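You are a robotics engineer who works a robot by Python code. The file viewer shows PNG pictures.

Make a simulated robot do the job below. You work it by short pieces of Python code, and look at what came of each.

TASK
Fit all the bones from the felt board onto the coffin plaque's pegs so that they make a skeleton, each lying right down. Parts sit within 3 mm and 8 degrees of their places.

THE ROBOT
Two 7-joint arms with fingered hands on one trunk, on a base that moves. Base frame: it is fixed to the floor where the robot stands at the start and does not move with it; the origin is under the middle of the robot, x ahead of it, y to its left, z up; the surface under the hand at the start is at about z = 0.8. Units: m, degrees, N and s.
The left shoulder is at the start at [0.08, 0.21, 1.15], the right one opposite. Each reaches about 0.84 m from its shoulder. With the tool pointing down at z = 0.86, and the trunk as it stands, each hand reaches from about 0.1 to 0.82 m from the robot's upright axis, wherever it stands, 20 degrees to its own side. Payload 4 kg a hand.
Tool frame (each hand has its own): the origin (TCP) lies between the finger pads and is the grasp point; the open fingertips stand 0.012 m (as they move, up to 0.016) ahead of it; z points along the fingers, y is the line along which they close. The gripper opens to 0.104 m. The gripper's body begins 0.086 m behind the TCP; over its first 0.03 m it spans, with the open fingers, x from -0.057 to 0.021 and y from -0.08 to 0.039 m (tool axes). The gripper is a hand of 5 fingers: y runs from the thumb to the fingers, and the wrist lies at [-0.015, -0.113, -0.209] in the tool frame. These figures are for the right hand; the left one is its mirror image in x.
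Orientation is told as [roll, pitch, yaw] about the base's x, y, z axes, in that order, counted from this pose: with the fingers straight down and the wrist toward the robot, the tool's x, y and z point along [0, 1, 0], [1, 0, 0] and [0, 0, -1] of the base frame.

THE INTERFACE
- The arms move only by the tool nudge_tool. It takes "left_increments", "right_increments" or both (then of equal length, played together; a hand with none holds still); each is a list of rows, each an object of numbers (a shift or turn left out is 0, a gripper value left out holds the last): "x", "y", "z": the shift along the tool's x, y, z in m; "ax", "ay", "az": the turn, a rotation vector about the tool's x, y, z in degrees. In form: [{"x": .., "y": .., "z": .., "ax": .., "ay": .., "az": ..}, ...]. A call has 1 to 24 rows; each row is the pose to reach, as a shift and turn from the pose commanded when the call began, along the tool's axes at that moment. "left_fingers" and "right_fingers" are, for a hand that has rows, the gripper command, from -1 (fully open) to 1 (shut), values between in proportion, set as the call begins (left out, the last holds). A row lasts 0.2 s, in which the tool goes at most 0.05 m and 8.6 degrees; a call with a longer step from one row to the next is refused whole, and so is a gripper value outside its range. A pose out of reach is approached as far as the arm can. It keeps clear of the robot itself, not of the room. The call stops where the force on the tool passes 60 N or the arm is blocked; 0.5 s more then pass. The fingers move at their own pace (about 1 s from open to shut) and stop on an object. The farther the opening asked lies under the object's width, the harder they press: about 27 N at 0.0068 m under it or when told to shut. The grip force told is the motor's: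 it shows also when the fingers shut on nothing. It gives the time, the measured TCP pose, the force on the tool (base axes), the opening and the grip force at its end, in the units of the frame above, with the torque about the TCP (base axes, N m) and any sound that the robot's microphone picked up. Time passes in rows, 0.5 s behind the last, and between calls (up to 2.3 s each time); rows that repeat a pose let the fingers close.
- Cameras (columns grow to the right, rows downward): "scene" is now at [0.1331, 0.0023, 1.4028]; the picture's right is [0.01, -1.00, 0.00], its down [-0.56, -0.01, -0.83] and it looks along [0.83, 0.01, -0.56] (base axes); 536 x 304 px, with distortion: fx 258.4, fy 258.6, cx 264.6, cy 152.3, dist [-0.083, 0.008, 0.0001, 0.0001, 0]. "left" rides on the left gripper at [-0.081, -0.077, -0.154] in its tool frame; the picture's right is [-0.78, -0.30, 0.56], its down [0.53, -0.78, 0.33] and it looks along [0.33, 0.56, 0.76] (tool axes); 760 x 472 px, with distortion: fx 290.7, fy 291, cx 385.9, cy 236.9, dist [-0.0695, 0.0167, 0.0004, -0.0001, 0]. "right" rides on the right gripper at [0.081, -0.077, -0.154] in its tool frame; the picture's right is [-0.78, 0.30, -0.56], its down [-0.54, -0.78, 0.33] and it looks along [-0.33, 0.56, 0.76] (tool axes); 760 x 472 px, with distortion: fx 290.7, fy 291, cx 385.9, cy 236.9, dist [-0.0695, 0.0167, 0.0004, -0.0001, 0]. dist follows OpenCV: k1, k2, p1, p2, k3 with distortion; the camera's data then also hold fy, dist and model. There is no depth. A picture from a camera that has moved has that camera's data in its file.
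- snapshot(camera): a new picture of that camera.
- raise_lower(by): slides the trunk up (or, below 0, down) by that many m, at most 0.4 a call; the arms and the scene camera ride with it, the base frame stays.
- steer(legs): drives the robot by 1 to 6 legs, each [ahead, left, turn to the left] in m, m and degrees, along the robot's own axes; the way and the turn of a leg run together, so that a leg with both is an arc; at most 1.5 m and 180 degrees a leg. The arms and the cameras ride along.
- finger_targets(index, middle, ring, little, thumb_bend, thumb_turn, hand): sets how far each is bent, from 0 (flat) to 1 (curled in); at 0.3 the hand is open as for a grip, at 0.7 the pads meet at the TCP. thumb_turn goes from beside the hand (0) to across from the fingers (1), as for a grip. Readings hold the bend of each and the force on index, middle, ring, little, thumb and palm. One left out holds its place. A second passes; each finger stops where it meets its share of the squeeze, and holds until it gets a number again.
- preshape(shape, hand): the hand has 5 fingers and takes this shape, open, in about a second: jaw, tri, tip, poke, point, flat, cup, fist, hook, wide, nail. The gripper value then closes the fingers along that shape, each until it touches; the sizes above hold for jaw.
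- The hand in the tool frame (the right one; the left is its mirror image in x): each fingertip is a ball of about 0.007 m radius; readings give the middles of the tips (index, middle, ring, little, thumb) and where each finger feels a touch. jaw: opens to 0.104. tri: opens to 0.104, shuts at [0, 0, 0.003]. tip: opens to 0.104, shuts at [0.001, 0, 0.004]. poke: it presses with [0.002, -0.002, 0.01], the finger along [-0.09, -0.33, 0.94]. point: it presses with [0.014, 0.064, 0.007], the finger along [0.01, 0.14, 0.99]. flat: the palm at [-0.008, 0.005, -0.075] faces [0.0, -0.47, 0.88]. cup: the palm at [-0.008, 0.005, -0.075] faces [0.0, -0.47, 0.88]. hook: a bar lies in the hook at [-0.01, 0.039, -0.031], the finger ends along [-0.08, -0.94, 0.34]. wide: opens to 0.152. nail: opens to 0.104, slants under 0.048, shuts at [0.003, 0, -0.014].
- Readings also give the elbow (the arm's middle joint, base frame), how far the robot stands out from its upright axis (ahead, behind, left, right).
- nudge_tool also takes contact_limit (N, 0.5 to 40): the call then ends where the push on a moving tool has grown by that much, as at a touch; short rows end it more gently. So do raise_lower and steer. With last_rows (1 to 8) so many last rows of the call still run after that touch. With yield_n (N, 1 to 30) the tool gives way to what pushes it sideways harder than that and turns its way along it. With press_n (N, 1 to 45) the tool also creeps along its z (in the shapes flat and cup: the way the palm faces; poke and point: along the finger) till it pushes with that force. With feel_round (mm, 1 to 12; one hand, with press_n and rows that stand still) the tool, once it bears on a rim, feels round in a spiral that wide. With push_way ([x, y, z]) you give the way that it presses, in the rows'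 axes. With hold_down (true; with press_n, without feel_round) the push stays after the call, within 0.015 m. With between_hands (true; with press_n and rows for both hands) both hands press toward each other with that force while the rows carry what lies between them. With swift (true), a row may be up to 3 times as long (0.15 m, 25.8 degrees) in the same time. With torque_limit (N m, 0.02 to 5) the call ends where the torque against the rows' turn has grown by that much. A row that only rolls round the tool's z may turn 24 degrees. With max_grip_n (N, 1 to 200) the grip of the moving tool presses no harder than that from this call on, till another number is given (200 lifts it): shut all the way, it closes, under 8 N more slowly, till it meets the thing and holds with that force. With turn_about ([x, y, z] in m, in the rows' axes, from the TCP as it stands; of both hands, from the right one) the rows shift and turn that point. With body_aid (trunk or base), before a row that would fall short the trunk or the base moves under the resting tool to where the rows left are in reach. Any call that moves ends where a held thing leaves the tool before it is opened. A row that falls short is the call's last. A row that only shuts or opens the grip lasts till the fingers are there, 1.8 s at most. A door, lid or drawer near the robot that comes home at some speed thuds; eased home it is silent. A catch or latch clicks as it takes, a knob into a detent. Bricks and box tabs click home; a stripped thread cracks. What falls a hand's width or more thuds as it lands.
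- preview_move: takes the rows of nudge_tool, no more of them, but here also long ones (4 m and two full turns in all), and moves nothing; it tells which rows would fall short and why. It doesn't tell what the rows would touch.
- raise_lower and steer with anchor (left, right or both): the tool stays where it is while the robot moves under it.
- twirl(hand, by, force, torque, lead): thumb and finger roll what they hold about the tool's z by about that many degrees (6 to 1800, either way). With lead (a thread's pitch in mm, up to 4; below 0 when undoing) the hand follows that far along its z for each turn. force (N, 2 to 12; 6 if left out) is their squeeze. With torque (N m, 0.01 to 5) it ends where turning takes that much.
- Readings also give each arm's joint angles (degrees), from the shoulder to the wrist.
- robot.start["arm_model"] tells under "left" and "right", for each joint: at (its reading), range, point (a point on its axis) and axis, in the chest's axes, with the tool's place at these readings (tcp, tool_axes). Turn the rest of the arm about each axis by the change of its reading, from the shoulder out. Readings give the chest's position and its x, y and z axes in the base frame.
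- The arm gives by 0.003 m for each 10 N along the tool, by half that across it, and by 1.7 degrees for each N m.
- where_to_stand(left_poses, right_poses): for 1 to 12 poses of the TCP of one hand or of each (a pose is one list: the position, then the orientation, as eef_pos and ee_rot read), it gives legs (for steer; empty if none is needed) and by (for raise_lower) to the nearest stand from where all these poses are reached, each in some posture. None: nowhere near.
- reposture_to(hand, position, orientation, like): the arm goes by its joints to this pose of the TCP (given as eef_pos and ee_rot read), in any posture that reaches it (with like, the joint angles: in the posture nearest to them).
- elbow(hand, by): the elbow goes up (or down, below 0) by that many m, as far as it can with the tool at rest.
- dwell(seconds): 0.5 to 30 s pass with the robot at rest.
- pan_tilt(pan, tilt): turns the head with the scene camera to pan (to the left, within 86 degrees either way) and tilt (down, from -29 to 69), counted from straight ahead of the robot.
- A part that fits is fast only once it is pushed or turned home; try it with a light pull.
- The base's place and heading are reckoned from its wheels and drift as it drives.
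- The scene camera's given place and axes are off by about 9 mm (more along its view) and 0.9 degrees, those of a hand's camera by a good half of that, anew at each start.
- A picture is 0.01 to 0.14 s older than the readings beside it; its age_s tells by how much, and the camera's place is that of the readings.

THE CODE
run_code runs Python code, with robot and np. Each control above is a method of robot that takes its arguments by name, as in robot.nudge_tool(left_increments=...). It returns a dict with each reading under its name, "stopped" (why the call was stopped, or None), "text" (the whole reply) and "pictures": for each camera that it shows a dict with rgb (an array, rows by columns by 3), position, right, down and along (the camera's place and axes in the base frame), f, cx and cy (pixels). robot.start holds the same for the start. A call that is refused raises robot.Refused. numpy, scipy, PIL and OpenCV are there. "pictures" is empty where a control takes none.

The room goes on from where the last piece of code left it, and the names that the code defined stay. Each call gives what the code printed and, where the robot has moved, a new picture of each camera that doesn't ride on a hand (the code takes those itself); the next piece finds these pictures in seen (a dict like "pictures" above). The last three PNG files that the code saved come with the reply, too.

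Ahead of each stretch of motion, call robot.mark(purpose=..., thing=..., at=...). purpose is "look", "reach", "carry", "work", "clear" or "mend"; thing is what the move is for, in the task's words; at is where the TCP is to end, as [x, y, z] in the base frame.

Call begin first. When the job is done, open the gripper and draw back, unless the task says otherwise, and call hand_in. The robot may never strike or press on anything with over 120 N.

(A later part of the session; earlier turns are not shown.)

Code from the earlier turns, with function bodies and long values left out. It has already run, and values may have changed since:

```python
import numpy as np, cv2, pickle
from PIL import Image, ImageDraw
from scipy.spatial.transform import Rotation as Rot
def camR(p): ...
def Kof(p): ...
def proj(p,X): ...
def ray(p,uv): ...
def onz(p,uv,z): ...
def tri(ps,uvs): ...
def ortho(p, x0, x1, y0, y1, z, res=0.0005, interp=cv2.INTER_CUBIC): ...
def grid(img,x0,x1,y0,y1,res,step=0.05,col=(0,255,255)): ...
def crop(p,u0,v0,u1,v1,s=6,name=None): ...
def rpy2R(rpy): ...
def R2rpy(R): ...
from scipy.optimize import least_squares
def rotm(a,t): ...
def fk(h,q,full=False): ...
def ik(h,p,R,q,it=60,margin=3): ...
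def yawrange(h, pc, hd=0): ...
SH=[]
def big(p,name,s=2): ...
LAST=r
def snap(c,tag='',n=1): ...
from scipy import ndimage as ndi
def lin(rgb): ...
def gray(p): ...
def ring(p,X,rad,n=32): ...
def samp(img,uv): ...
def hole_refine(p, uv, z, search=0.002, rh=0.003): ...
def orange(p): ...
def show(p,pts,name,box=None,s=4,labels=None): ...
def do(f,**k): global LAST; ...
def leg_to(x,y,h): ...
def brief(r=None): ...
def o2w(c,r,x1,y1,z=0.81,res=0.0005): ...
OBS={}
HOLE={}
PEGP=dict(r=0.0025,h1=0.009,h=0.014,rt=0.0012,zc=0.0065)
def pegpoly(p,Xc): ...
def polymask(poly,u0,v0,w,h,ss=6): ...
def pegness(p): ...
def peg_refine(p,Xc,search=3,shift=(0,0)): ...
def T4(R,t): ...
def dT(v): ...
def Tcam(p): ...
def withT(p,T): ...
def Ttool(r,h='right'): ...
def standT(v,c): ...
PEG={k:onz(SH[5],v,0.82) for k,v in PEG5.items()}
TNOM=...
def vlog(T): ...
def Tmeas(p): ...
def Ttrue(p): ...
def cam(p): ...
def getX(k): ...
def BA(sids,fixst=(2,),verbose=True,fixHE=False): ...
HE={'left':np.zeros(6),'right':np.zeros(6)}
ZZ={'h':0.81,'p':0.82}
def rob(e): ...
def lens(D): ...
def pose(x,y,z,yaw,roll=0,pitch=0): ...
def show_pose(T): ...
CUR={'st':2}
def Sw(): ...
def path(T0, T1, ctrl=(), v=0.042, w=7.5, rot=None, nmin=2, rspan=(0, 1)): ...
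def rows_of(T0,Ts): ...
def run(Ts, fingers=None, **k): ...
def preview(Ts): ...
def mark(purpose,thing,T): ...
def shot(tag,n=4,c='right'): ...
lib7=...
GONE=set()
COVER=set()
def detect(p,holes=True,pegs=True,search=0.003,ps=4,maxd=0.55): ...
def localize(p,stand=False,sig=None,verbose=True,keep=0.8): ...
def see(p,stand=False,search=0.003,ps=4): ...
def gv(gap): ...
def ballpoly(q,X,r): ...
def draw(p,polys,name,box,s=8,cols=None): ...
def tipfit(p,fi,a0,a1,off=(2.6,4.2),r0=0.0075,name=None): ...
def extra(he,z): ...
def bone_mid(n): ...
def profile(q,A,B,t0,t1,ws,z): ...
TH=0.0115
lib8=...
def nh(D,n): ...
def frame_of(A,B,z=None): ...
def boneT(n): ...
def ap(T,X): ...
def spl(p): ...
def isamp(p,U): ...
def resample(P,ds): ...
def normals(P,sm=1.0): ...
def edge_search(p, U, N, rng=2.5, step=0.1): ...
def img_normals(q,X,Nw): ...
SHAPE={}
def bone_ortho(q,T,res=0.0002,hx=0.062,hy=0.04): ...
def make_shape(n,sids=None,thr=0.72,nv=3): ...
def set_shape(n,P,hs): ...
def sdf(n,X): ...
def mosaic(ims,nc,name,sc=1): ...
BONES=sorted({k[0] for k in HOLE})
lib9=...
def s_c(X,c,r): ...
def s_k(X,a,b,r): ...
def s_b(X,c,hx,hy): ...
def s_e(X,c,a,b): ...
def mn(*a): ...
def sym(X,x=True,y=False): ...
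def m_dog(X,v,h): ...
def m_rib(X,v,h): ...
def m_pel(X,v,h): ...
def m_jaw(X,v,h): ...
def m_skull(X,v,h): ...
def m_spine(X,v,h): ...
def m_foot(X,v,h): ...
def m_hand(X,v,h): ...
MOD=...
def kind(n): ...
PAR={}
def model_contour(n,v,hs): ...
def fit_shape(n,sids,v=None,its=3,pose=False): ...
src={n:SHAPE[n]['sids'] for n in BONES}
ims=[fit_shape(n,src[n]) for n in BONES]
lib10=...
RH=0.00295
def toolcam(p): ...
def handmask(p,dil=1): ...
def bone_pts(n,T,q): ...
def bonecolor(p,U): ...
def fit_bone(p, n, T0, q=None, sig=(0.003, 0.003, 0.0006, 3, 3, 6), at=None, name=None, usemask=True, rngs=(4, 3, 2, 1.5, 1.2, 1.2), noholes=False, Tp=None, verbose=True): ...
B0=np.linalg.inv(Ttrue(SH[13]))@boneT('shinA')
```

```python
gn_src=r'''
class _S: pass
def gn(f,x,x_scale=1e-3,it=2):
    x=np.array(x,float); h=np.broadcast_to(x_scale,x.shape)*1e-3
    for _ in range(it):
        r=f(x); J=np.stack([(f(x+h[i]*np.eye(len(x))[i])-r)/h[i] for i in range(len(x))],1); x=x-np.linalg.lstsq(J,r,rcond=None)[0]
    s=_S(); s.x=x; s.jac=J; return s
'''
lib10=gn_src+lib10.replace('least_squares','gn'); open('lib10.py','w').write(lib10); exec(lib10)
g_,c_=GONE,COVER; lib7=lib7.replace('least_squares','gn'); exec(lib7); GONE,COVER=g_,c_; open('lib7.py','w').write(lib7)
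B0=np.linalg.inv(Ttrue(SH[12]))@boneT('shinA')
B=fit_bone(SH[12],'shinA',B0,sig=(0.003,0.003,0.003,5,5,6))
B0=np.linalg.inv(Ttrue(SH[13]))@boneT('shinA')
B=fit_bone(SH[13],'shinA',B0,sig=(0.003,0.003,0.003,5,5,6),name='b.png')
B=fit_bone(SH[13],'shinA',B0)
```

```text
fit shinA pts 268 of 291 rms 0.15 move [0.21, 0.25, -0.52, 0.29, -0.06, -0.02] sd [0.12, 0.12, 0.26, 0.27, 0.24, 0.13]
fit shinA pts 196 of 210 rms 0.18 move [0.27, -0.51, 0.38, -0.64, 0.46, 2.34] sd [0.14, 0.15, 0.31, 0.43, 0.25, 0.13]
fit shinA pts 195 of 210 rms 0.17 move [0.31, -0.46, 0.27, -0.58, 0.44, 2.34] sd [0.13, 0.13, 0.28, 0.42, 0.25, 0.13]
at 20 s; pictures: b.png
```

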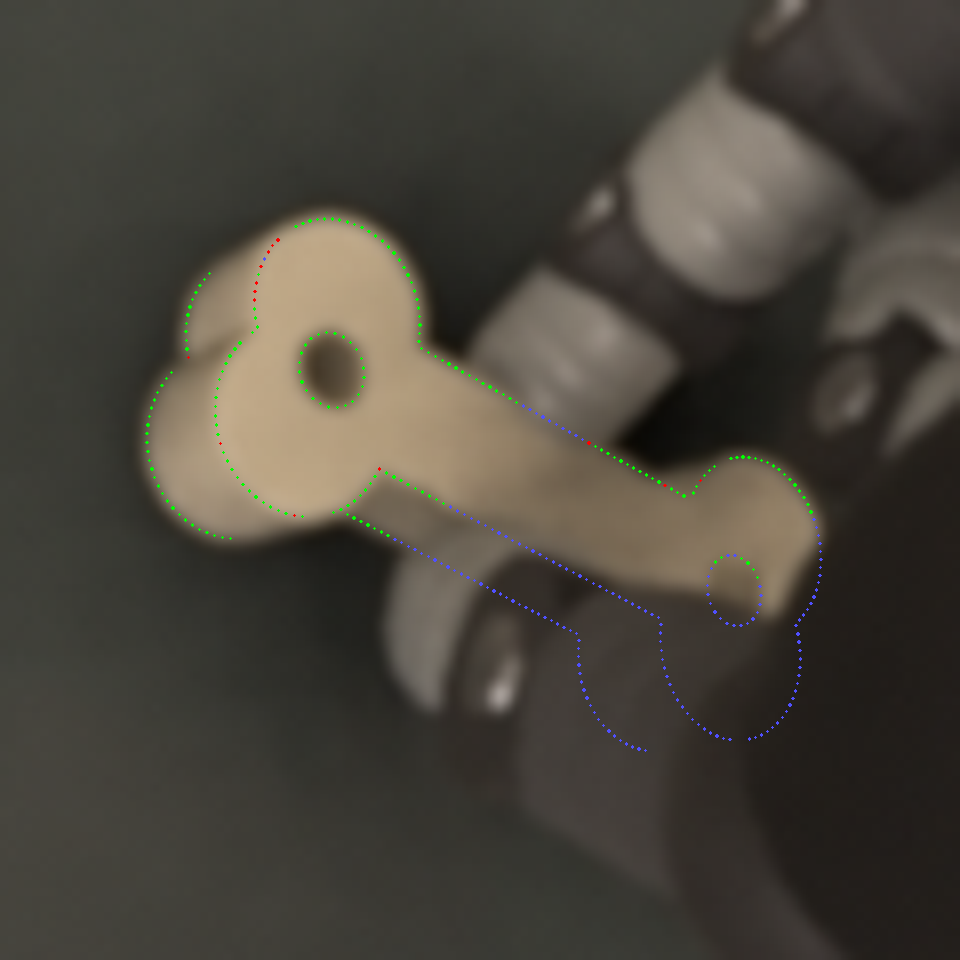

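```python
HELD=dict(n='shinA',B=B)
CUR['T']=Ttrue(SH[13]); T0=CUR['T']
T1=pose(0.715,-0.27,0.915,-75)
mark('carry','shin bone',pose(0.695,-0.305,0.83,-84))
x,y,z=T0[:3,3]
Ts=path(T0,T1,ctrl=[[x,y,z+0.08],[x,y,z+0.11],[0.78,-0.12,0.95]],rspan=(0.1,1)); print(len(Ts),preview(Ts))
r=run(Ts)
p=shot('way to shinR'); see(p,ps=5)
show(p,list(OBS[p['id']].values()),'right.png',s=2)
B=fit_bone(p,'shinA',HELD['B'],name='a.png')
```

```text
15 every row is in reach
run 15 rows; stopped None | off(mm,deg) [-0.2, 4.0, 1.1, -0.1, -0.1, -0.3] | F [-0.2, -0.5, 0.3] gap 0.0066 grip 10.1 q [71.1, 15.3, 16.2, 115.4, -24.2, -96.9, 24.1] elb [0.5112, -0.0195, 0.9157] t 23.9
loc 14 26 of 30 rms 0.35 d [-1.88, 0.31, -0.05, 0.08, 0.13, -0.06] T [0.7144, -0.2737, 0.9138, 0.05, -0.04, -74.59]
fit shinA pts 182 of 191 rms 0.18 move [-0.7, 0.25, 0.66, -2.39, 0.12, -2.89] sd [0.13, 0.13, 0.28, 0.47, 0.27, 0.15]
at 24 s; pictures: scene, right.png, a.png
```

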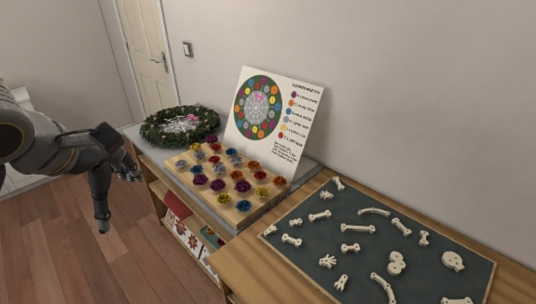

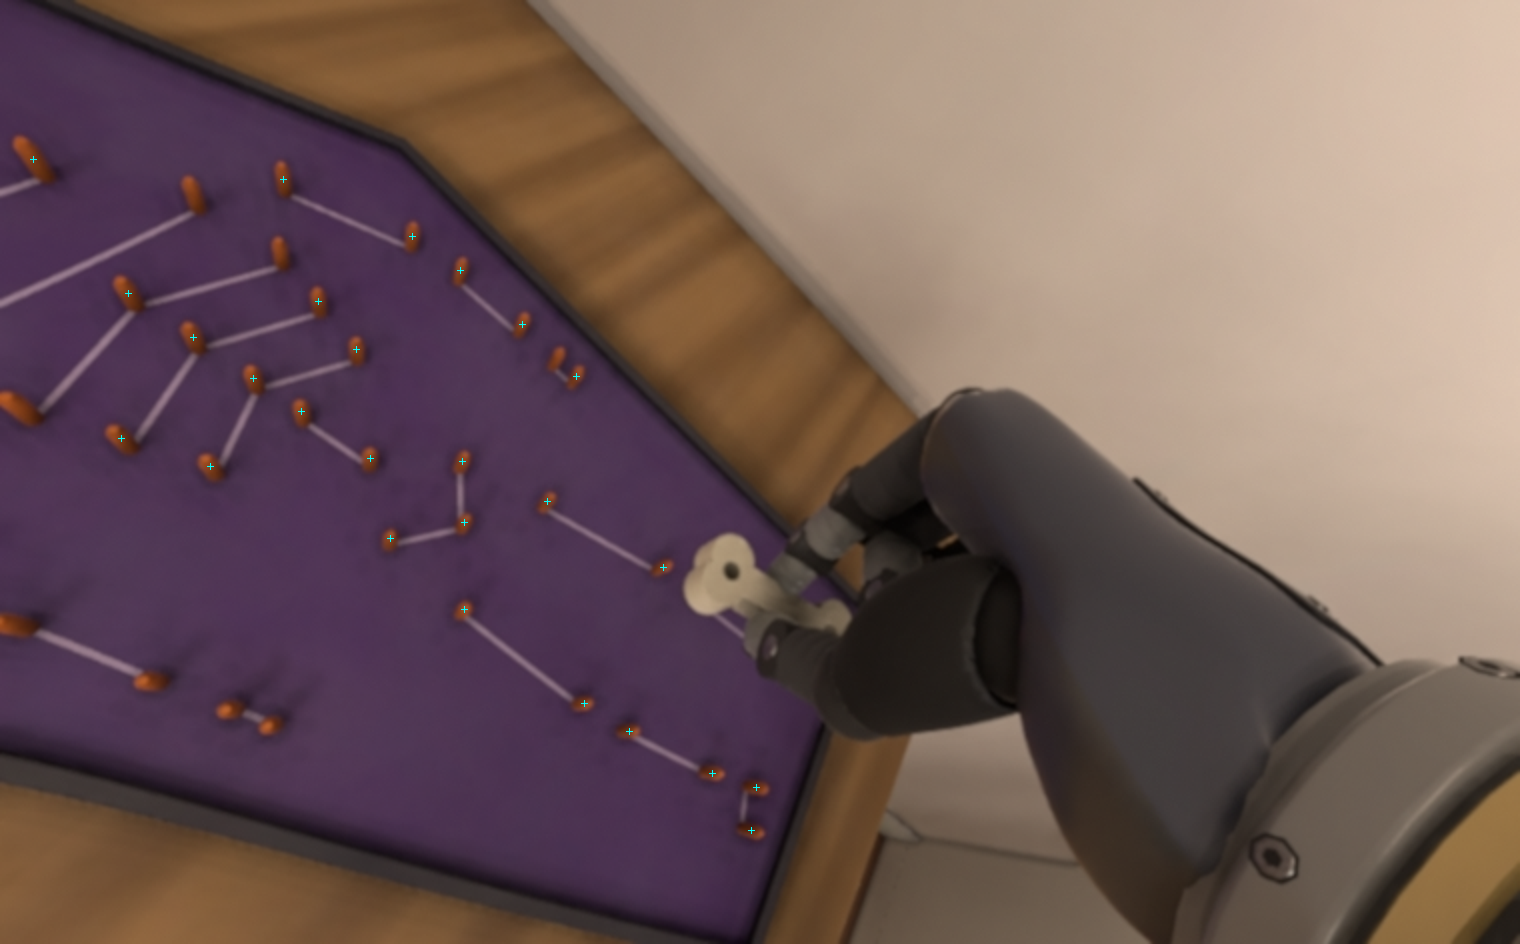

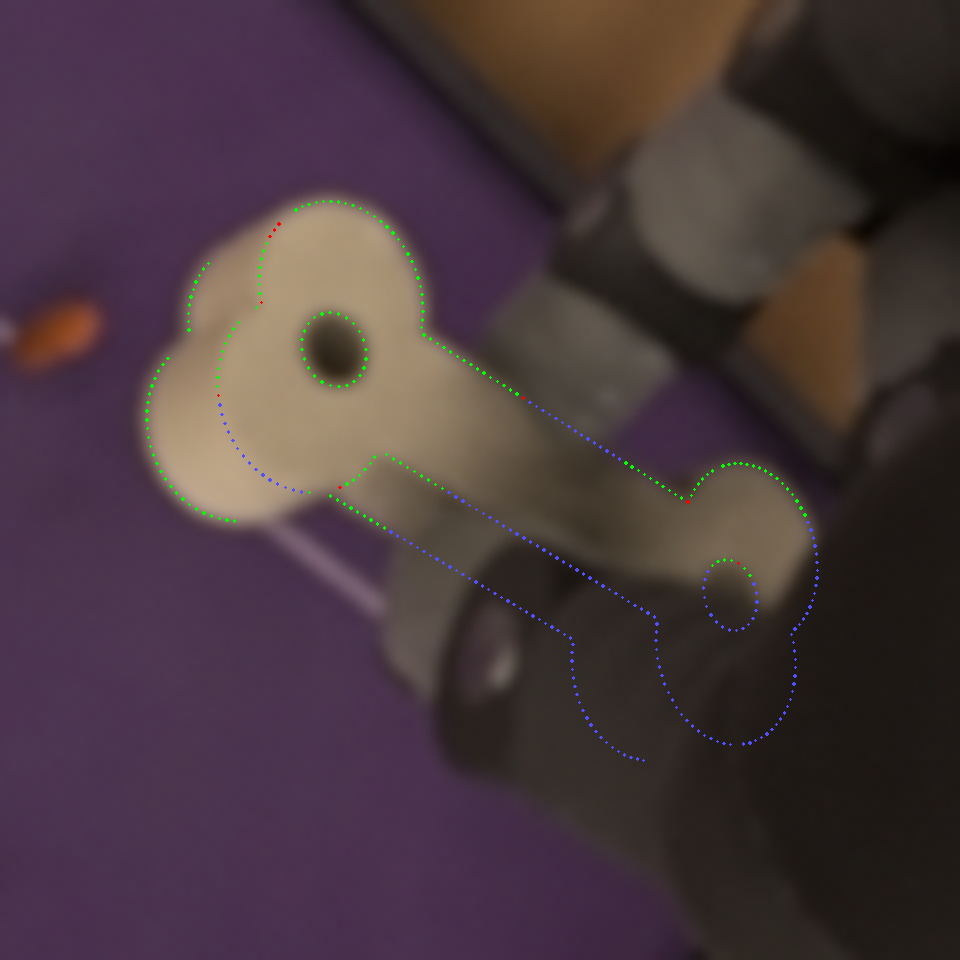

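```python
print(LAST['right_fingertips'],LAST.get('right_touch'))
p=SH[14]; q=cam(p)
PEG[('handR',0)]=onz(q,np.array([557,358])/2-.25,ZZ['p'])
detect(p,ps=6); print(len(OBS[14]))
ALL=[1,2,4,5,7,8,9,10,11,12,13,14]
C,idx=BA(ALL,verbose=False)
for s in [2,4,5,14]: detect(SH[s],ps=3,search=0.0012,maxd=0.7) if s==14 else OBS[s].update({k:v for k,v in dict(OBS[s],**{}).items()})
C,idx=BA(ALL)
q=cam(p)
ims=[]
for k in [('jaw',1),('collar',1),('humR',0),('rib1',1),('rib1',0),('foreL',1),('femR',1),('handL',0)]:
    c=np.round(proj(q,PEG[k])).astype(int); c=np.maximum(c,20)
    ims.append(draw(q,[pegpoly(q,PEG[k])],None,(c[0]-20,c[1]-20,c[0]+20,c[1]+20),10))
mosaic(ims,4,'a.png')
```

```text
[[0.0018, 0.0092, 0.0038], [-0.0084, -0.0022, -0.0589], [-0.0252, -0.0034, -0.0661], [-0.0379, -0.0045, -0.0696], [0.0008, -0.0109, 0.0033]] [[0.0009, 0.0047, 0.0041], None, None, None, [0.0005, -0.0063, 0.0027]]
31
HE left [ 1.09  1.88 -1.42  0.37  0.41  0.04] sd [0.96 0.83 1.06 0.09 0.08 0.1 ]
HE right [-2.15 -5.81 -0.88  0.36 -0.61 -0.22] sd [0.27 0.32 0.86 0.07 0.06 0.08]
z {'h': 0.8201, 'p': 0.8256} [0.0009 0.001 ] stands {0: [-6.28, -2.04, 0.04], 1: [-2.81, -2.36, 0.11]}
1 left start 29 rms 0.09 max 0.22 [-0.28 -0.23  0.23  0.05 -0.    0.02]
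2 right start 42 rms 0.16 max 0.58 [ 0.27  0.2  -0.66  0.02 -0.02  0.02]
4 left leg1 30 rms 0.07 max 0.24 [ 0.3  -0.2   0.06  0.02  0.04  0.01]
5 right leg1 53 rms 0.12 max 0.46 [-0.31  0.19  0.49 -0.01 -0.1  -0.  ]
7 left stand1 12 rms 0.04 max 0.10 [-0.02  0.32 -0.24 -0.08 -0.06 -0.01]
8 right stand1 29 rms 0.06 max 0.35 [-0.48 -0.14  0.08 -0.03 -0.06 -0.01]
9 right tip open 18 rms 0.03 max 0.08 [ 0.02 -0.23 -0.01 -0.01 -0.    0.01]
10 right way in shinA 26 rms 0.04 max 0.14 [ 0.33 -0.4   0.41 -0.01  0.06  0.02]
11 right over shinA 16 rms 0.03 max 0.08 [ 0.33  0.59 -0.51  0.01  0.03 -0.05]
12 right touch felt 12 rms 0.04 max 0.11 [-0.06  0.11  0.33  0.06  0.06  0.01]
13 right gripped 12 rms 0.03 max 0.08 [-0.02 -0.25  0.02 -0.01  0.   -0.01]
14 right way to shinR 32 rms 0.04 max 0.13 [-0.35  0.05 -0.19  0.02  0.04 -0.05]
at 24 s; pictures: a.png
```

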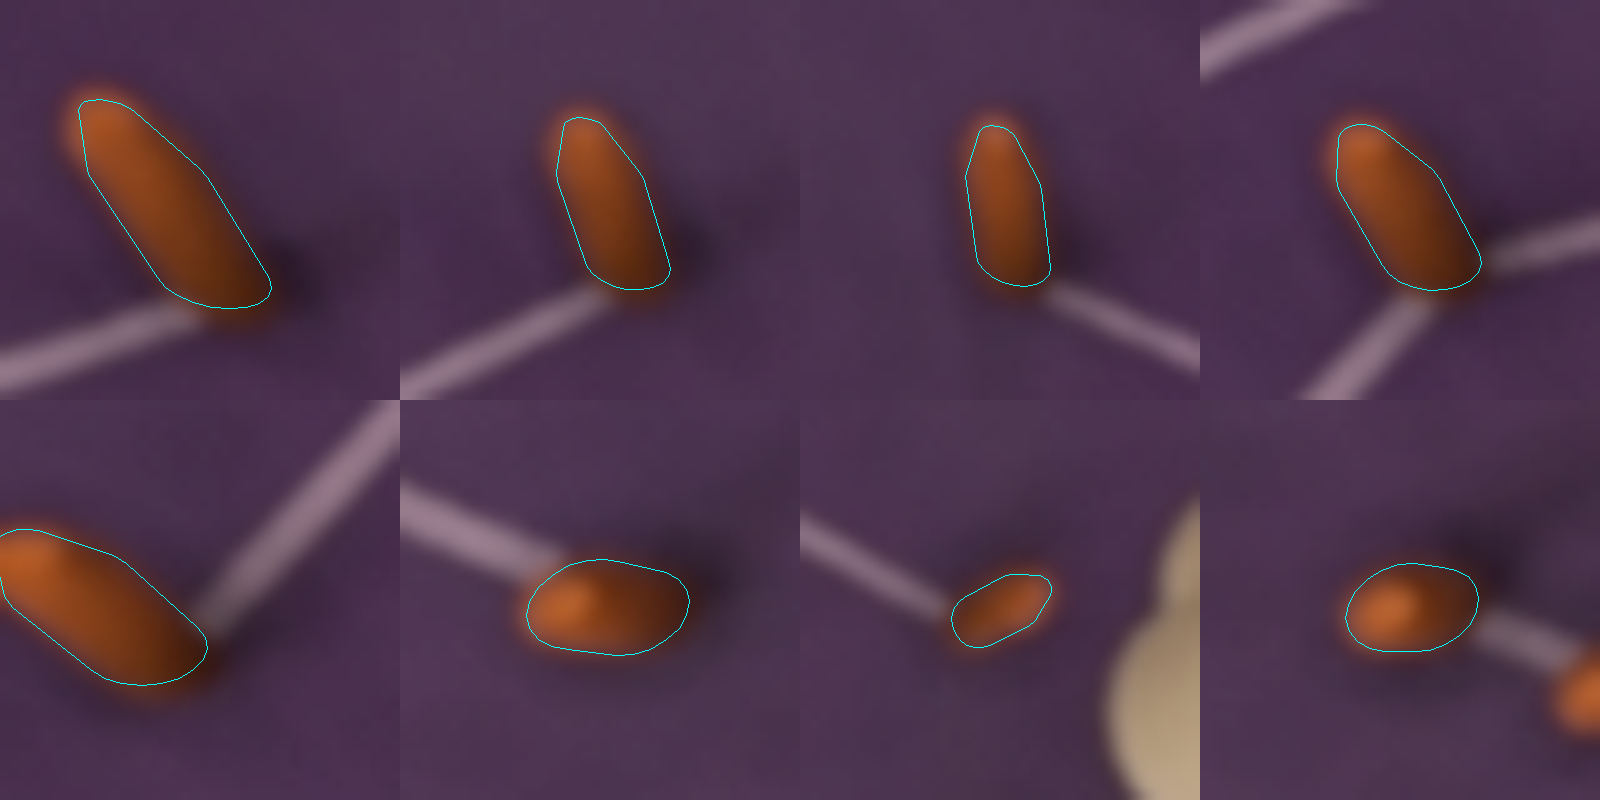

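```python
from scipy.optimize import minimize
q=cam(SH[14]); near=[k for k in PEG if ('p',)+k in OBS[14] and np.linalg.norm(PEG[k]-q['position'])<0.33 and k[0][:4] not in('hand','foot')]
print(len(near))
def sc_(v):
    PEGP.update(r=v[0]/1000,h1=v[1]/1000,h=v[2]/1000,rt=v[3]/1000,zc=0.0065*v[2]/14)
    o=[peg_refine(q,PEG[k],2) for k in near]; return -np.mean([x[1] for x in o if x])
s=minimize(sc_,[2.5,9,15,1.5],method='Powell',options=dict(xtol=0.03,ftol=1e-4,maxfev=300)); print(s.x,s.fun); sc_(s.x)
# lines: height at which they run through the peg axes
for n in ['humR','foreR','femR','femL','spine','collar','shinL']:
    A,B=PEG[(n,0)],PEG[(n,1)]; ws=np.arange(-0.012,0.012,0.00005); L=np.linalg.norm(B-A)
    u=(B-A)/L; nn=np.array([-u[1],u[0],0]); X=A+np.linspace(0.45*L,0.6*L,9)[:,None,None]*u+ws[None,:,None]*nn
    pr=isamp(q,proj(q,X)).mean(0); pr=np.maximum(pr-(pr.max()+np.median(pr))/2,0); w=(pr*ws).sum()/pr.sum()
    d=A+0.525*L*u-q['position']; k=(d@nn)/-d[2]; print(n,'slope %.2f off %.2f'%(k,w*1000),'dz %.2f'%(1000*(-d[2])*((d@nn)/(d@nn+w)-1)))
```

```text
25
[ 2.88237824 11.18461525 16.01060182  1.55558363] -0.9917827486991883
humR slope 0.79 off -6.33 dz 8.25
foreR slope 0.65 off -5.35 dz 8.50
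femR slope 0.41 off -3.31 dz 8.45
femL slope 0.19 off -1.65 dz 9.20
spine slope 0.30 off -2.52 dz 8.74
collar slope 0.71 off -5.90 dz 8.62
shinL slope 0.14 off -1.26 dz 9.20
at 24 s; pictures: none, as the robot has not moved
```

```python
PEGP.update(r=0.00285,h1=0.0112,h=0.016,rt=0.00155,zc=0.0075)
for s in [2,5,14]:
    old={k:v for k,v in OBS[s].items() if k[0]=='h'}; detect(SH[s],holes=False,ps=2,maxd=0.7); OBS[s].update(old)
C,idx=BA(ALL,verbose=False); print(ZZ)
def ZS(): return ZZ['p']-0.0085
def slotT(s,flip=False,h=0):
    A,B=PEG[(s,0)],PEG[(s,nh(PEG,s)-1)]
    if flip: A,B=B,A
    return frame_of(A,B,ZS()+TH+h)
def err_report(p,n,s,flip,B):
    Tb=Ttrue(p)@B; hs=SHAPE[n]['holes']; k=len(hs); out=[]
    for i,h in enumerate(hs):
        X=ap(Tb,np.r_[h,-TH]); G=PEG[(s,k-1-i if flip else i)]; out.append(np.round(np.r_[(X-G)[:2],X[2]-ZS()]*1000,2).tolist())
    up=Tb[:3,2]; print('hole bottoms - pegs (dx,dy,height)',out,'tilt',np.round(np.degrees(up[:2]),1)); return np.array(out)
HELD['B']=B; CUR['T']=Ttrue(SH[14])
for f in (False,True): print(f,show_pose(slotT('shinR',f,0.02)@np.linalg.inv(B)))
flip=False
T1=slotT('shinR',flip,0.020)@np.linalg.inv(B); assert abs(R2rpy(T1[:3,:3])[2]+84)<10
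mark('carry','shin bone',T1)
Ts=path(CUR['T'],T1,ctrl=[T1[:3,3]+[0,0,0.03]],v=0.025); r=run(Ts)
p=shot('hover shinR'); see(p)
show(p,list(OBS[p['id']].values()),'right.png',s=2)
B=fit_bone(p,'shinA',HELD['B'],name='a.png'); err_report(p,'shinA','shinR',flip,B); print(r['right_fingertips'])
```

```text
{'h': np.float64(0.8200981989679967), 'p': np.float64(0.8256650099402815)}
Traceback (most recent call last):
  File "code31", line 17, in <module>
    for f in (False,True): print(f,show_pose(slotT('shinR',f,0.02)@np.linalg.inv(B)))
                                                                   ~~~~~~~~~~~~~^^^
numpy.linalg.LinAlgError: 1-dimensional array given. Array must be at least two-dimensional
at 24 s; pictures: none, as the robot has not moved
```

```python
HELD['B']=fit_bone(SH[14],'shinA',HELD['B']) if HELD['B'].shape==(4,4) else None
if HELD['B'] is None:
    B13=fit_bone(SH[13],'shinA',np.linalg.inv(Ttrue(SH[13]))@boneT('shinA')); HELD['B']=fit_bone(SH[14],'shinA',B13)
B=HELD['B']; CUR['T']=Ttrue(SH[14])
for f in (False,True): print(f,show_pose(slotT('shinR',f,0.02)@np.linalg.inv(B)))
flip=False
T1=slotT('shinR',flip,0.020)@np.linalg.inv(B); assert abs(R2rpy(T1[:3,:3])[2]+84)<10
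mark('carry','shin bone',T1)
Ts=path(CUR['T'],T1,ctrl=[T1[:3,3]+[0,0,0.03]],v=0.025); r=run(Ts)
p=shot('hover shinR'); see(p)
show(p,list(OBS[p['id']].values()),'right.png',s=2)
B=fit_bone(p,'shinA',HELD['B'],name='a.png'); err_report(p,'shinA','shinR',flip,B); print(r['right_fingertips'])
```

```text
fit shinA pts 196 of 210 rms 0.18 move [0.42, -0.37, 0.11, -0.62, 0.46, 2.31] sd [0.13, 0.13, 0.28, 0.42, 0.25, 0.13]
fit shinA pts 182 of 191 rms 0.18 move [-0.68, 0.27, 0.61, -2.38, 0.11, -2.89] sd [0.13, 0.13, 0.28, 0.47, 0.27, 0.15]
False [0.696, -0.3, 0.8495, -0.84, -2.84, -83.34]
True [0.6962, -0.3007, 0.8495, -0.84, -2.84, 96.66]
run 5 rows; stopped None | off(mm,deg) [1.2, 0.6, -2.6, -0.1, 0.0, -0.0] | F [0.6, -0.7, -0.3] gap 0.0066 grip 10.2 q [70.6, 7.3, 17.8, 108.0, -28.3, -83.9, 36.8] elb [0.4759, -0.0027, 0.9087] t 25.1
loc 15 18 of 18 rms 0.25 d [0.41, -0.27, 0.22, 0.0, 0.06, -0.0] T [0.6979, -0.2999, 0.851, -0.71, -2.93, -83.29]
fit shinA pts 198 of 207 rms 0.16 move [-0.05, 0.05, -0.0, -0.15, -0.29, -0.29] sd [0.13, 0.15, 0.27, 0.4, 0.24, 0.14]
hole bottoms - pegs (dx,dy,height) [[1.68, -0.08, 21.4], [2.28, 0.17, 21.53]] tilt [ 0.2 -0. ]
[[0.0018, 0.0092, 0.0038], [-0.0084, -0.0022, -0.0589], [-0.0252, -0.0034, -0.0661], [-0.0379, -0.0045, -0.0696], [0.0008, -0.0109, 0.0033]]
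at 25 s; pictures: scene, right.png, a.png
```

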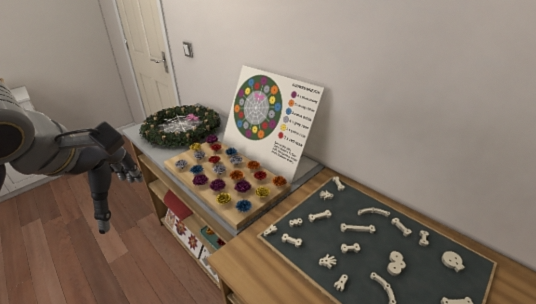

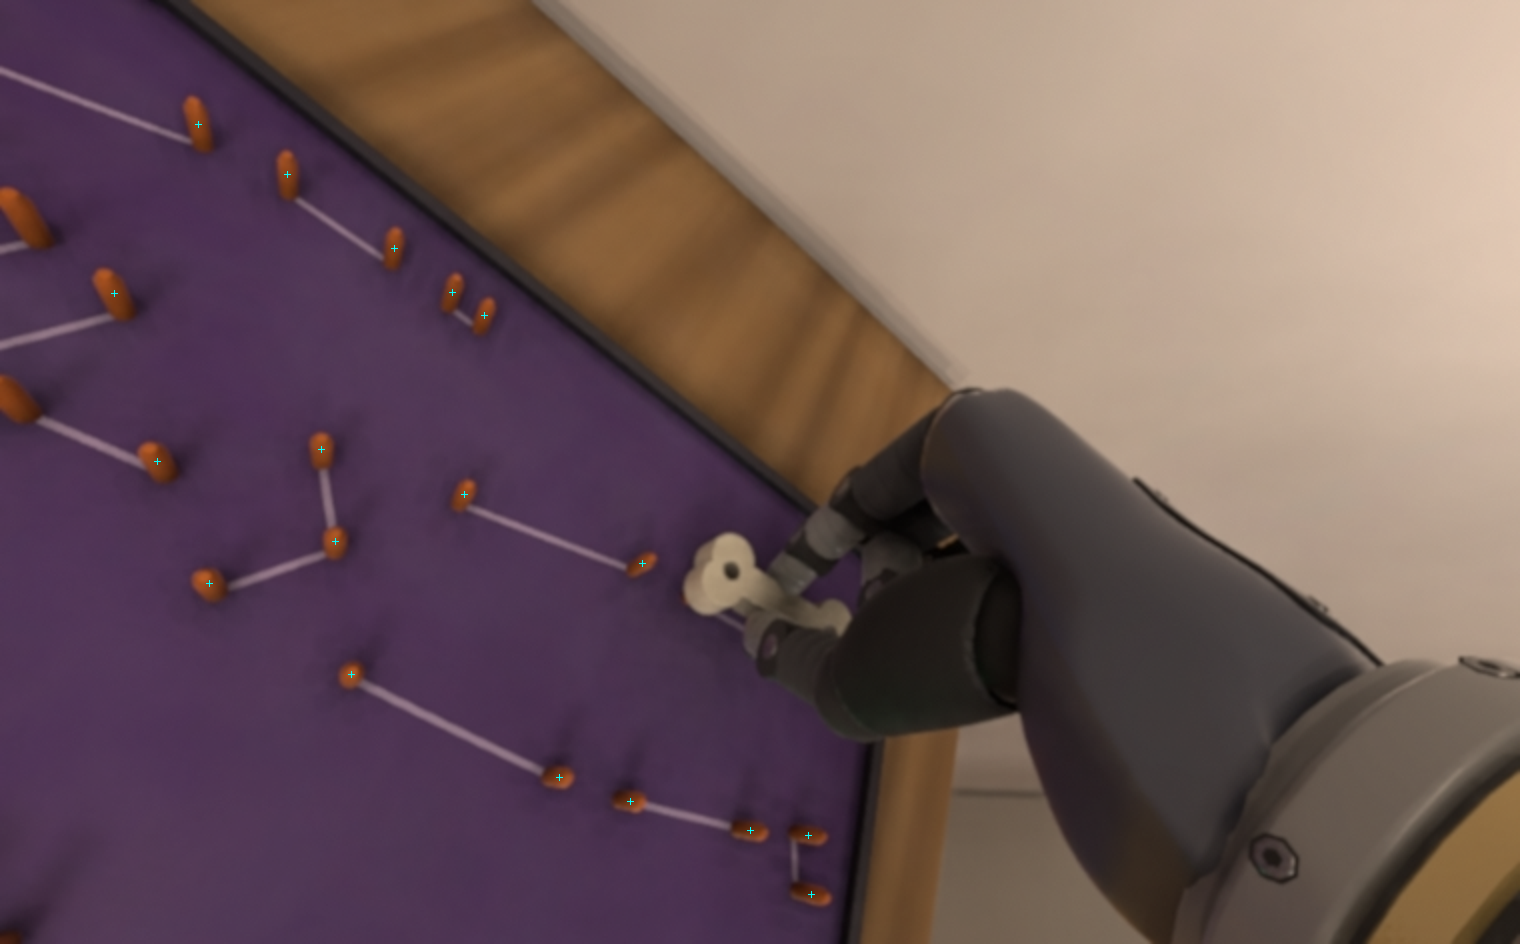

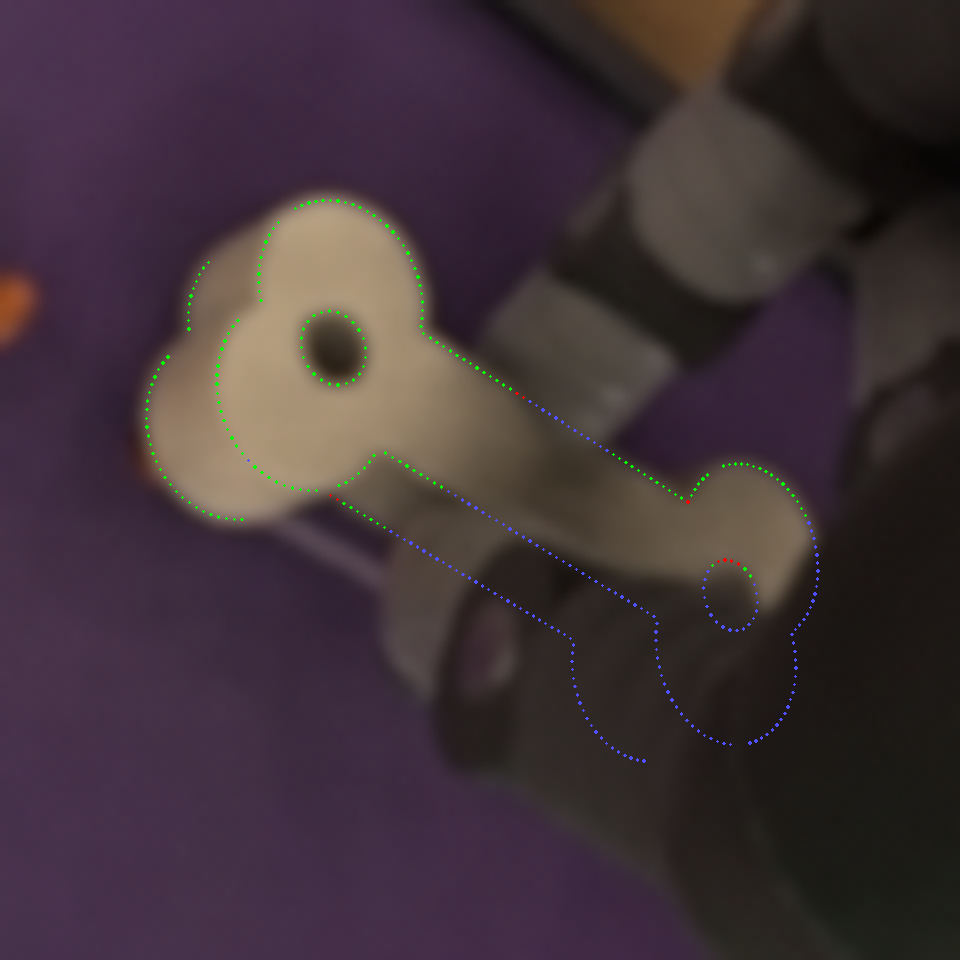

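```python
HELD['B']=B
p=shot('hover shinR again'); see(p); print(p['position'],SH[15]['position'],p['age_s'],SH[15]['age_s'])
B2=fit_bone(p,'shinA',HELD['B'])
ALL+=[15]; C,idx=BA(ALL,verbose=False); print(ZZ,np.round(HE['right']*np.r_[[1000]*3,[57.3]*3],2))
def pairs():
    out=[]
    for n in ['hum','fore','hand','fem','shin','foot']:
        for i in (0,1): out.append(((n+'L',i),(n+'R',i)))
    for n in ['skull','jaw','collar']: out.append(((n,0),(n,1)))
    for n in ['rib1','rib2','rib3','pelvis']: out+= [((n,0),(n,2)),((n,1),(n,1))]
    return out+[(('spine',0),('spine',0)),(('spine',1),('spine',1))]
def nobs(k): return sum(1 for s in ALL if s>=14 and ('p',)+k in OBS[s])
def mirror(v,X):
    u=np.array([np.cos(v[0]),np.sin(v[0])]); n=np.array([-u[1],u[0]]); d=(X[:2]-[0.85,v[1]])@n
    return X[:2]-2*d*n
good=[(a,b) for a,b in pairs() if nobs(a) and nobs(b)]
v=gn(lambda v:np.concatenate([mirror(v,PEG[a])-PEG[b][:2] for a,b in good]),[0.18,-0.245],it=4).x; print(np.degrees(v[0]),v[1])
for a,b in pairs(): print(a,b,nobs(a),nobs(b),np.round((mirror(v,PEG[a])-PEG[b][:2])*1000,2))
```

```text
loc 16 18 of 18 rms 0.25 d [0.41, -0.27, 0.22, -0.0, 0.06, -0.0] T [0.6979, -0.2999, 0.851, -0.72, -2.94, -83.29]
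[ 0.7703 -0.2062  0.9991] [ 0.7703 -0.2062  0.9991] 0.024 0.024
fit shinA pts 202 of 208 rms 0.16 move [-0.0, -0.04, 0.02, 0.09, 0.0, -0.04] sd [0.12, 0.15, 0.27, 0.4, 0.24, 0.14]
{'h': np.float64(0.8200773866998743), 'p': np.float64(0.8256661942465773)} [-2.14 -5.83 -0.91  0.35 -0.61 -0.21]
10.527279818309504 -0.2394381912233308
('humL', 0) ('humR', 0) 0 1 [0.3  0.16]
('humL', 1) ('humR', 1) 0 2 [ 0.15 -0.02]
('foreL', 0) ('foreR', 0) 0 2 [0.01 0.09]
('foreL', 1) ('foreR', 1) 1 2 [ 0.05 -0.03]
('handL', 0) ('handR', 0) 1 2 [ 0.03 -0.07]
('handL', 1) ('handR', 1) 1 2 [ 0.12 -0.05]
('femL', 0) ('femR', 0) 2 2 [0.01 0.08]
('femL', 1) ('femR', 1) 2 2 [-0.12 -0.07]
('shinL', 0) ('shinR', 0) 2 0 [-0.3 -0. ]
('shinL', 1) ('shinR', 1) 2 0 [ 0.53 -0.75]
('footL', 0) ('footR', 0) 2 0 [-0.01 -1.49]
('footL', 1) ('footR', 1) 2 0 [0.13 0.29]
('skull', 0) ('skull', 1) 0 0 [-0.4   0.04]
('jaw', 0) ('jaw', 1) 0 1 [ 0.05 -0.18]
('collar', 0) ('collar', 1) 0 1 [ 0.11 -0.05]
('rib1', 0) ('rib1', 2) 0 1 [ 0.28 -0.09]
('rib1', 1) ('rib1', 1) 1 1 [ 0.02 -0.13]
('rib2', 0) ('rib2', 2) 1 1 [-0.12 -0.03]
('rib2', 1) ('rib2', 1) 1 1 [-0.    0.02]
('rib3', 0) ('rib3', 2) 1 2 [ 0.08 -0.01]
('rib3', 1) ('rib3', 1) 1 1 [-0.01  0.04]
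('pelvis', 0) ('pelvis', 2) 2 2 [0.13 0.06]
('pelvis', 1) ('pelvis', 1) 2 2 [-0.02  0.11]
('spine', 0) ('spine', 0) 1 1 [ 0.   -0.01]
('spine', 1) ('spine', 1) 2 2 [-0.02  0.11]
at 25 s; pictures: none, as the robot has not moved
```

```python
def symmetrize():
    good=[(a,b) for a,b in pairs() if nobs(a) and nobs(b)]
    v=gn(lambda v:np.concatenate([mirror(v,PEG[a])-PEG[b][:2] for a,b in good]),[0.18,-0.24],it=4).x
    for a,b in pairs():
        wa,wb=nobs(a)+0.02,nobs(b)+0.02
        Xb=(wa*mirror(v,PEG[a])+wb*PEG[b][:2])/(wa+wb); PEG[b]=np.r_[Xb,ZZ['p']]; PEG[a]=np.r_[mirror(v,Xb),ZZ['p']]
    return v
symmetrize(); see(SH[16]); B=HELD['B']=B2
err_report(SH[16],'shinA','shinR',flip,B)
CUR['T']=Ttrue(SH[16]); T1=slotT('shinR',flip,0.0172)@np.linalg.inv(B)
Ts=path(CUR['T'],T1,v=0.004); r=run(Ts)
p=shot('tips shinR'); see(p)
B=fit_bone(p,'shinA',HELD['B']); err_report(p,'shinA','shinR',flip,B); print(show_pose(T1))
```

```text
loc 16 18 of 18 rms 0.13 d [0.25, -0.19, 0.13, -0.04, 0.02, -0.0] T [0.6978, -0.3, 0.8511, -0.76, -2.97, -83.29]
hole bottoms - pegs (dx,dy,height) [[2.01, -0.04, 21.5], [1.81, 0.97, 21.65]] tilt [0.2 0.1]
run 2 rows; stopped None | off(mm,deg) [-0.3, 0.1, 0.4, 0.2, 0.1, 0.3] | F [0.2, -0.1, -0.2] gap 0.0066 grip 10.3 q [71.1, 6.3, 18.3, 108.1, -26.7, -82.5, 35.8] elb [0.4706, -0.0002, 0.9101] t 25.9
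loc 17 18 of 18 rms 0.15 d [-0.25, 0.4, 0.35, -0.02, -0.03, -0.0] T [0.6952, -0.3003, 0.8459, -0.46, -2.67, -82.21]
fit shinA pts 202 of 207 rms 0.15 move [0.08, 0.15, -0.23, 0.08, 0.1, 0.07] sd [0.12, 0.15, 0.27, 0.4, 0.23, 0.13]
hole bottoms - pegs (dx,dy,height) [[-0.6, -0.02, 16.2], [-0.7, 0.14, 16.06]] tilt [-0.2 -0.2]
[0.6958, -0.3005, 0.8467, -0.55, -2.9, -81.91]
at 26 s; pictures: scene
```

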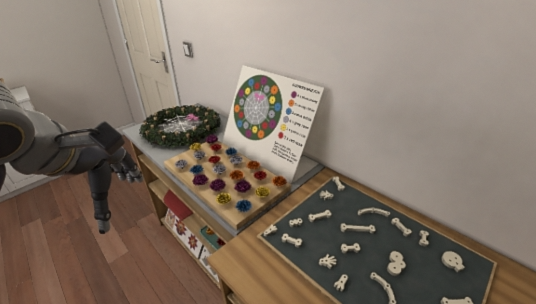

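```python
HELD['B']=B; CUR['T']=Ttrue(SH[17])
mark('work','shin bone',slotT('shinR',flip,0)@np.linalg.inv(B))
Ts=[slotT('shinR',flip,h/1000)@np.linalg.inv(B) for h in [15.5,14.2,12.8,11.2,9.5,7.5,5.5,3.8,2.4,1.3,0.5,0]]
r=run(Ts,contact_limit=3.0); print(r['right_finger forces'],r['right_fingertips'],r['right_torque'])
p=shot('down shinR'); see(p)
B=fit_bone(p,'shinA',HELD['B'],name='a.png',noholes=True); err_report(p,'shinA','shinR',flip,B)
```

```text
run 12 rows; stopped None | off(mm,deg) [0.3, -1.6, -2.0, 0.0, 0.1, -0.3] | F [0.5, -0.5, 0.4] gap 0.0061 grip 9.8 q [70.7, 4.7, 18.3, 106.3, -26.4, -79.6, 37.2] elb [0.4612, 0.0038, 0.9085] t 28.5
[9.5, 0.1, 0.1, 0.1, 9.3, 0.0] [[0.0018, 0.0092, 0.0038], [-0.0084, -0.0022, -0.0589], [-0.0252, -0.0034, -0.0661], [-0.0379, -0.0045, -0.0696], [0.0008, -0.0109, 0.0033]] [0.02, -0.02, -0.01]
loc 18 18 of 18 rms 0.14 d [-0.39, 1.43, 0.41, 0.08, 0.03, -0.03] T [0.696, -0.2998, 0.8303, -0.5, -2.67, -81.74]
fit shinA pts 167 of 173 rms 0.15 move [0.24, 0.19, -0.28, 0.1, 0.47, -0.15] sd [0.13, 0.16, 0.29, 0.38, 0.25, 0.15]
hole bottoms - pegs (dx,dy,height) [[0.04, 0.43, 0.49], [-0.03, 0.36, 0.03]] tilt [-0.6 -0.1]
at 29 s; pictures: scene, a.png
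```

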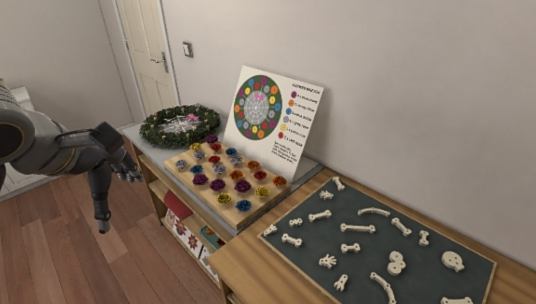

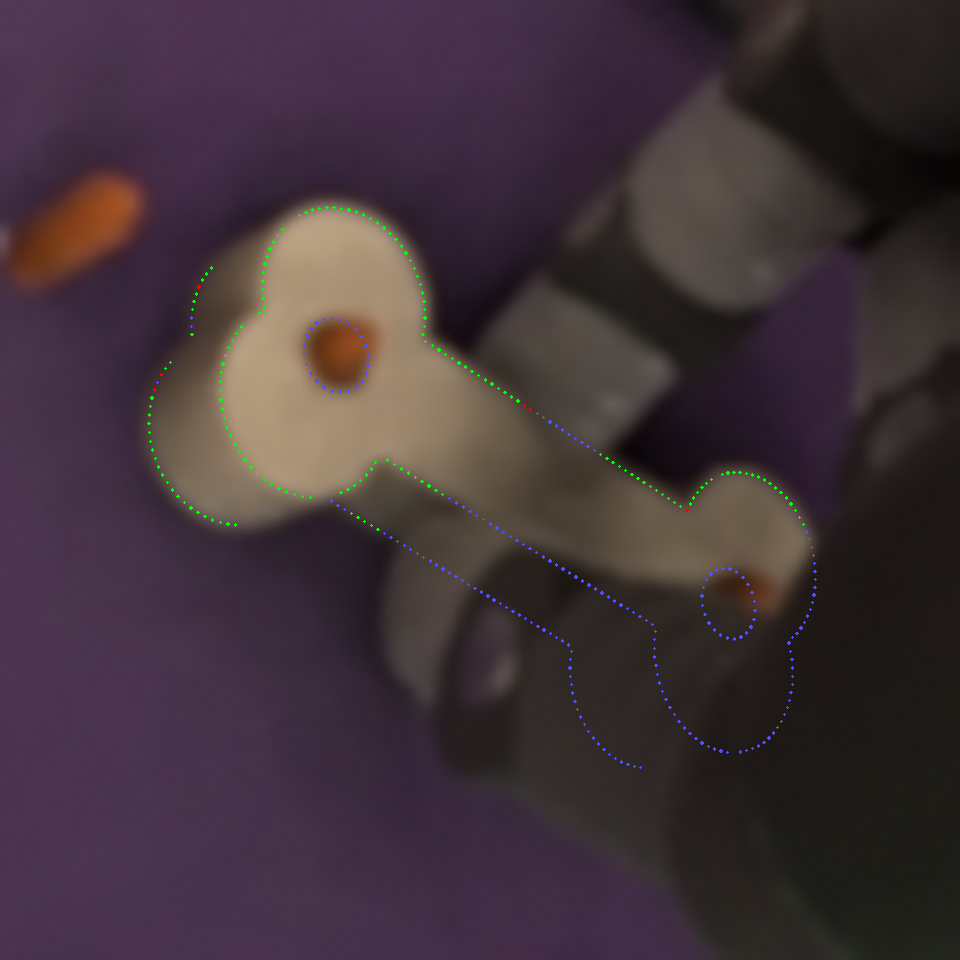

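```python
HELD['B']=B
SLOTS=sorted({k[0] for k in PEG})
rep={'shinL':'shinA','shinR':'shinA','femL':'femA','femR':'femA','humL':'humA','humR':'humA','foreL':'foreA','foreR':'foreA','handL':'handA','handR':'handA','footL':'footA','footR':'footA'}
def slot_flip(n,s):
    k=kind(n)
    if k in('rib','pelvis'):
        y=ap(np.linalg.inv(slotT(s)),PEG[(s,1)])[1]; return y*SHAPE[n]['holes'][1][1]<0
    if k=='skull': return slotT(s)[0,1]<0
    if k=='jaw': return slotT(s)[0,1]>0
    return False
a=(0.58,1.1,-0.42,-0.06); res=0.0004
img=ortho(cam(SH[5]),*a,ZS(),res); im=grid(img,*a,res); d=ImageDraw.Draw(im)
w2p=lambda X:[((a[3]-x[1])/res,(a[1]-x[0])/res) for x in X]
for s in SLOTS:
    n=rep.get(s,s); T=slotT(s,slot_flip(n,s)); P=SHAPE[n]['P']; L=w2p(ap(T,np.c_[P,0*P[:,0]])); d.line(L+L[:1],fill=(255,255,255))
    for h in SHAPE[n]['holes']:
        c=w2p([ap(T,np.r_[h,0])])[0]; d.ellipse([c[0]-7,c[1]-7,c[0]+7,c[1]+7],outline=(0,255,0))
    print(s,np.round(T[:2,3],4),round(np.degrees(np.arctan2(T[1,0],T[0,0])),1),slot_flip(n,s))
im.save('a.png')
for n in BONES:
    T=boneT(n); print(n,np.round(T[:3,3],4),round(np.degrees(np.arctan2(T[1,0],T[0,0])),1),'com',np.round(SHAPE[n]['com']*1000,1))
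# walls
for sid,uv in [(10,[(345,0),(640,225),(890,420)]),(11,[(497,0),(760,200),(1000,380)]),(8,[(828,313),(860,375),(1075,930)]),(14,[(530,0),(720,205),(920,418)]),(5,[(412,0),(700,220),(935,395),(945,940)])]:
    print(sid,np.round(onz(cam(SH[sid]),np.array(uv)/2,0.802)[:,:2],3).tolist())
```

```text
collar [ 0.9616 -0.2187] -79.5 False
femL [ 0.7557 -0.2263] -175.4 False
femR [ 0.7667 -0.2856] -163.5 False
footL [ 0.6376 -0.2429] 118.9 False
footR [ 0.6506 -0.3125] -97.9 False
foreL [ 0.8483 -0.1468] -165.7 False
foreR [ 0.8817 -0.3265] -173.3 False
handL [ 0.8047 -0.1595] -163.6 False
handR [ 0.8364 -0.3303] -175.3 False
humL [ 0.914  -0.1438] 170.4 False
humR [ 0.9441 -0.3057] -149.4 False
jaw [ 0.992 -0.213] 100.5 True
pelvis [ 0.8255 -0.244 ] 100.5 True
rib1 [ 0.9281 -0.2249] -79.5 False
rib2 [ 0.9055 -0.2291] -79.5 False
rib3 [ 0.8827 -0.2334] -79.5 False
shinL [ 0.6842 -0.2375] -166.5 False
shinR [ 0.696  -0.3008] -172.4 False
skull [ 1.0271 -0.2065] -79.5 False
spine [ 0.864  -0.2368] -169.5 False
collar [0.899  0.3842 0.8201] -47.4 com [-0.  0.]
femA [0.8755 0.0731 0.8201] -44.7 com [-0.  0.]
femB [0.8518 0.4997 0.8201] -24.6 com [0. 0.]
footA [0.7182 0.3128 0.8201] -171.9 com [7.5 0. ]
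footB [0.6802 0.5657 0.8201] -1.1 com [7.3 0. ]
foreA [0.8187 0.3574 0.8201] -39.8 com [-0.  0.]
foreB [1.0162 0.2192 0.8201] 21.2 com [0. 0.]
handA [0.7258 0.3824 0.8201] -39.0 com [10.3  0. ]
handB [0.953  0.5377 0.8201] 119.5 com [9.1 0. ]
humA [1.0079 0.2903 0.8201] -109.1 com [-0.  0.]
humB [1.0355 0.5569 0.8201] -122.2 com [-0.  0.]
jaw [0.7084 0.1822 0.8201] -33.9 com [-0.   6.3]
pelvis [0.8691 0.2412 0.8201] -160.6 com [0.  2.7]
rib1 [0.9954 0.3822 0.8201] -47.2 com [0.  7.6]
rib2 [0.7744 0.2277 0.8201] -112.9 com [0.  7.3]
rib3 [0.7551 0.0845 0.8201] -17.6 com [0. 7.]
shinA [0.8951 0.1565 0.8201] -93.6 com [0. 0.]
shinB [0.7112 0.4946 0.8201] -67.1 com [-0.  0.]
skull [0.9978 0.1267 0.8201] -25.2 com [ 0. -1.]
spine [0.7711 0.5348 0.8201] -26.5 com [0. 0.]
10 [[1.114, 0.529], [1.128, 0.313], [1.144, 0.066]]
11 [[1.125, 0.372], [1.129, 0.212], [1.145, 0.002]]
8 [[1.106, 0.662], [1.121, 0.584], [1.149, -0.021]]
14 [[1.059, -0.522], [0.876, -0.53], [0.659, -0.546]]
5 [[1.134, 0.231], [1.146, -0.075], [1.176, -0.416], [0.646, -0.552]]
at 29 s; pictures: a.png
```

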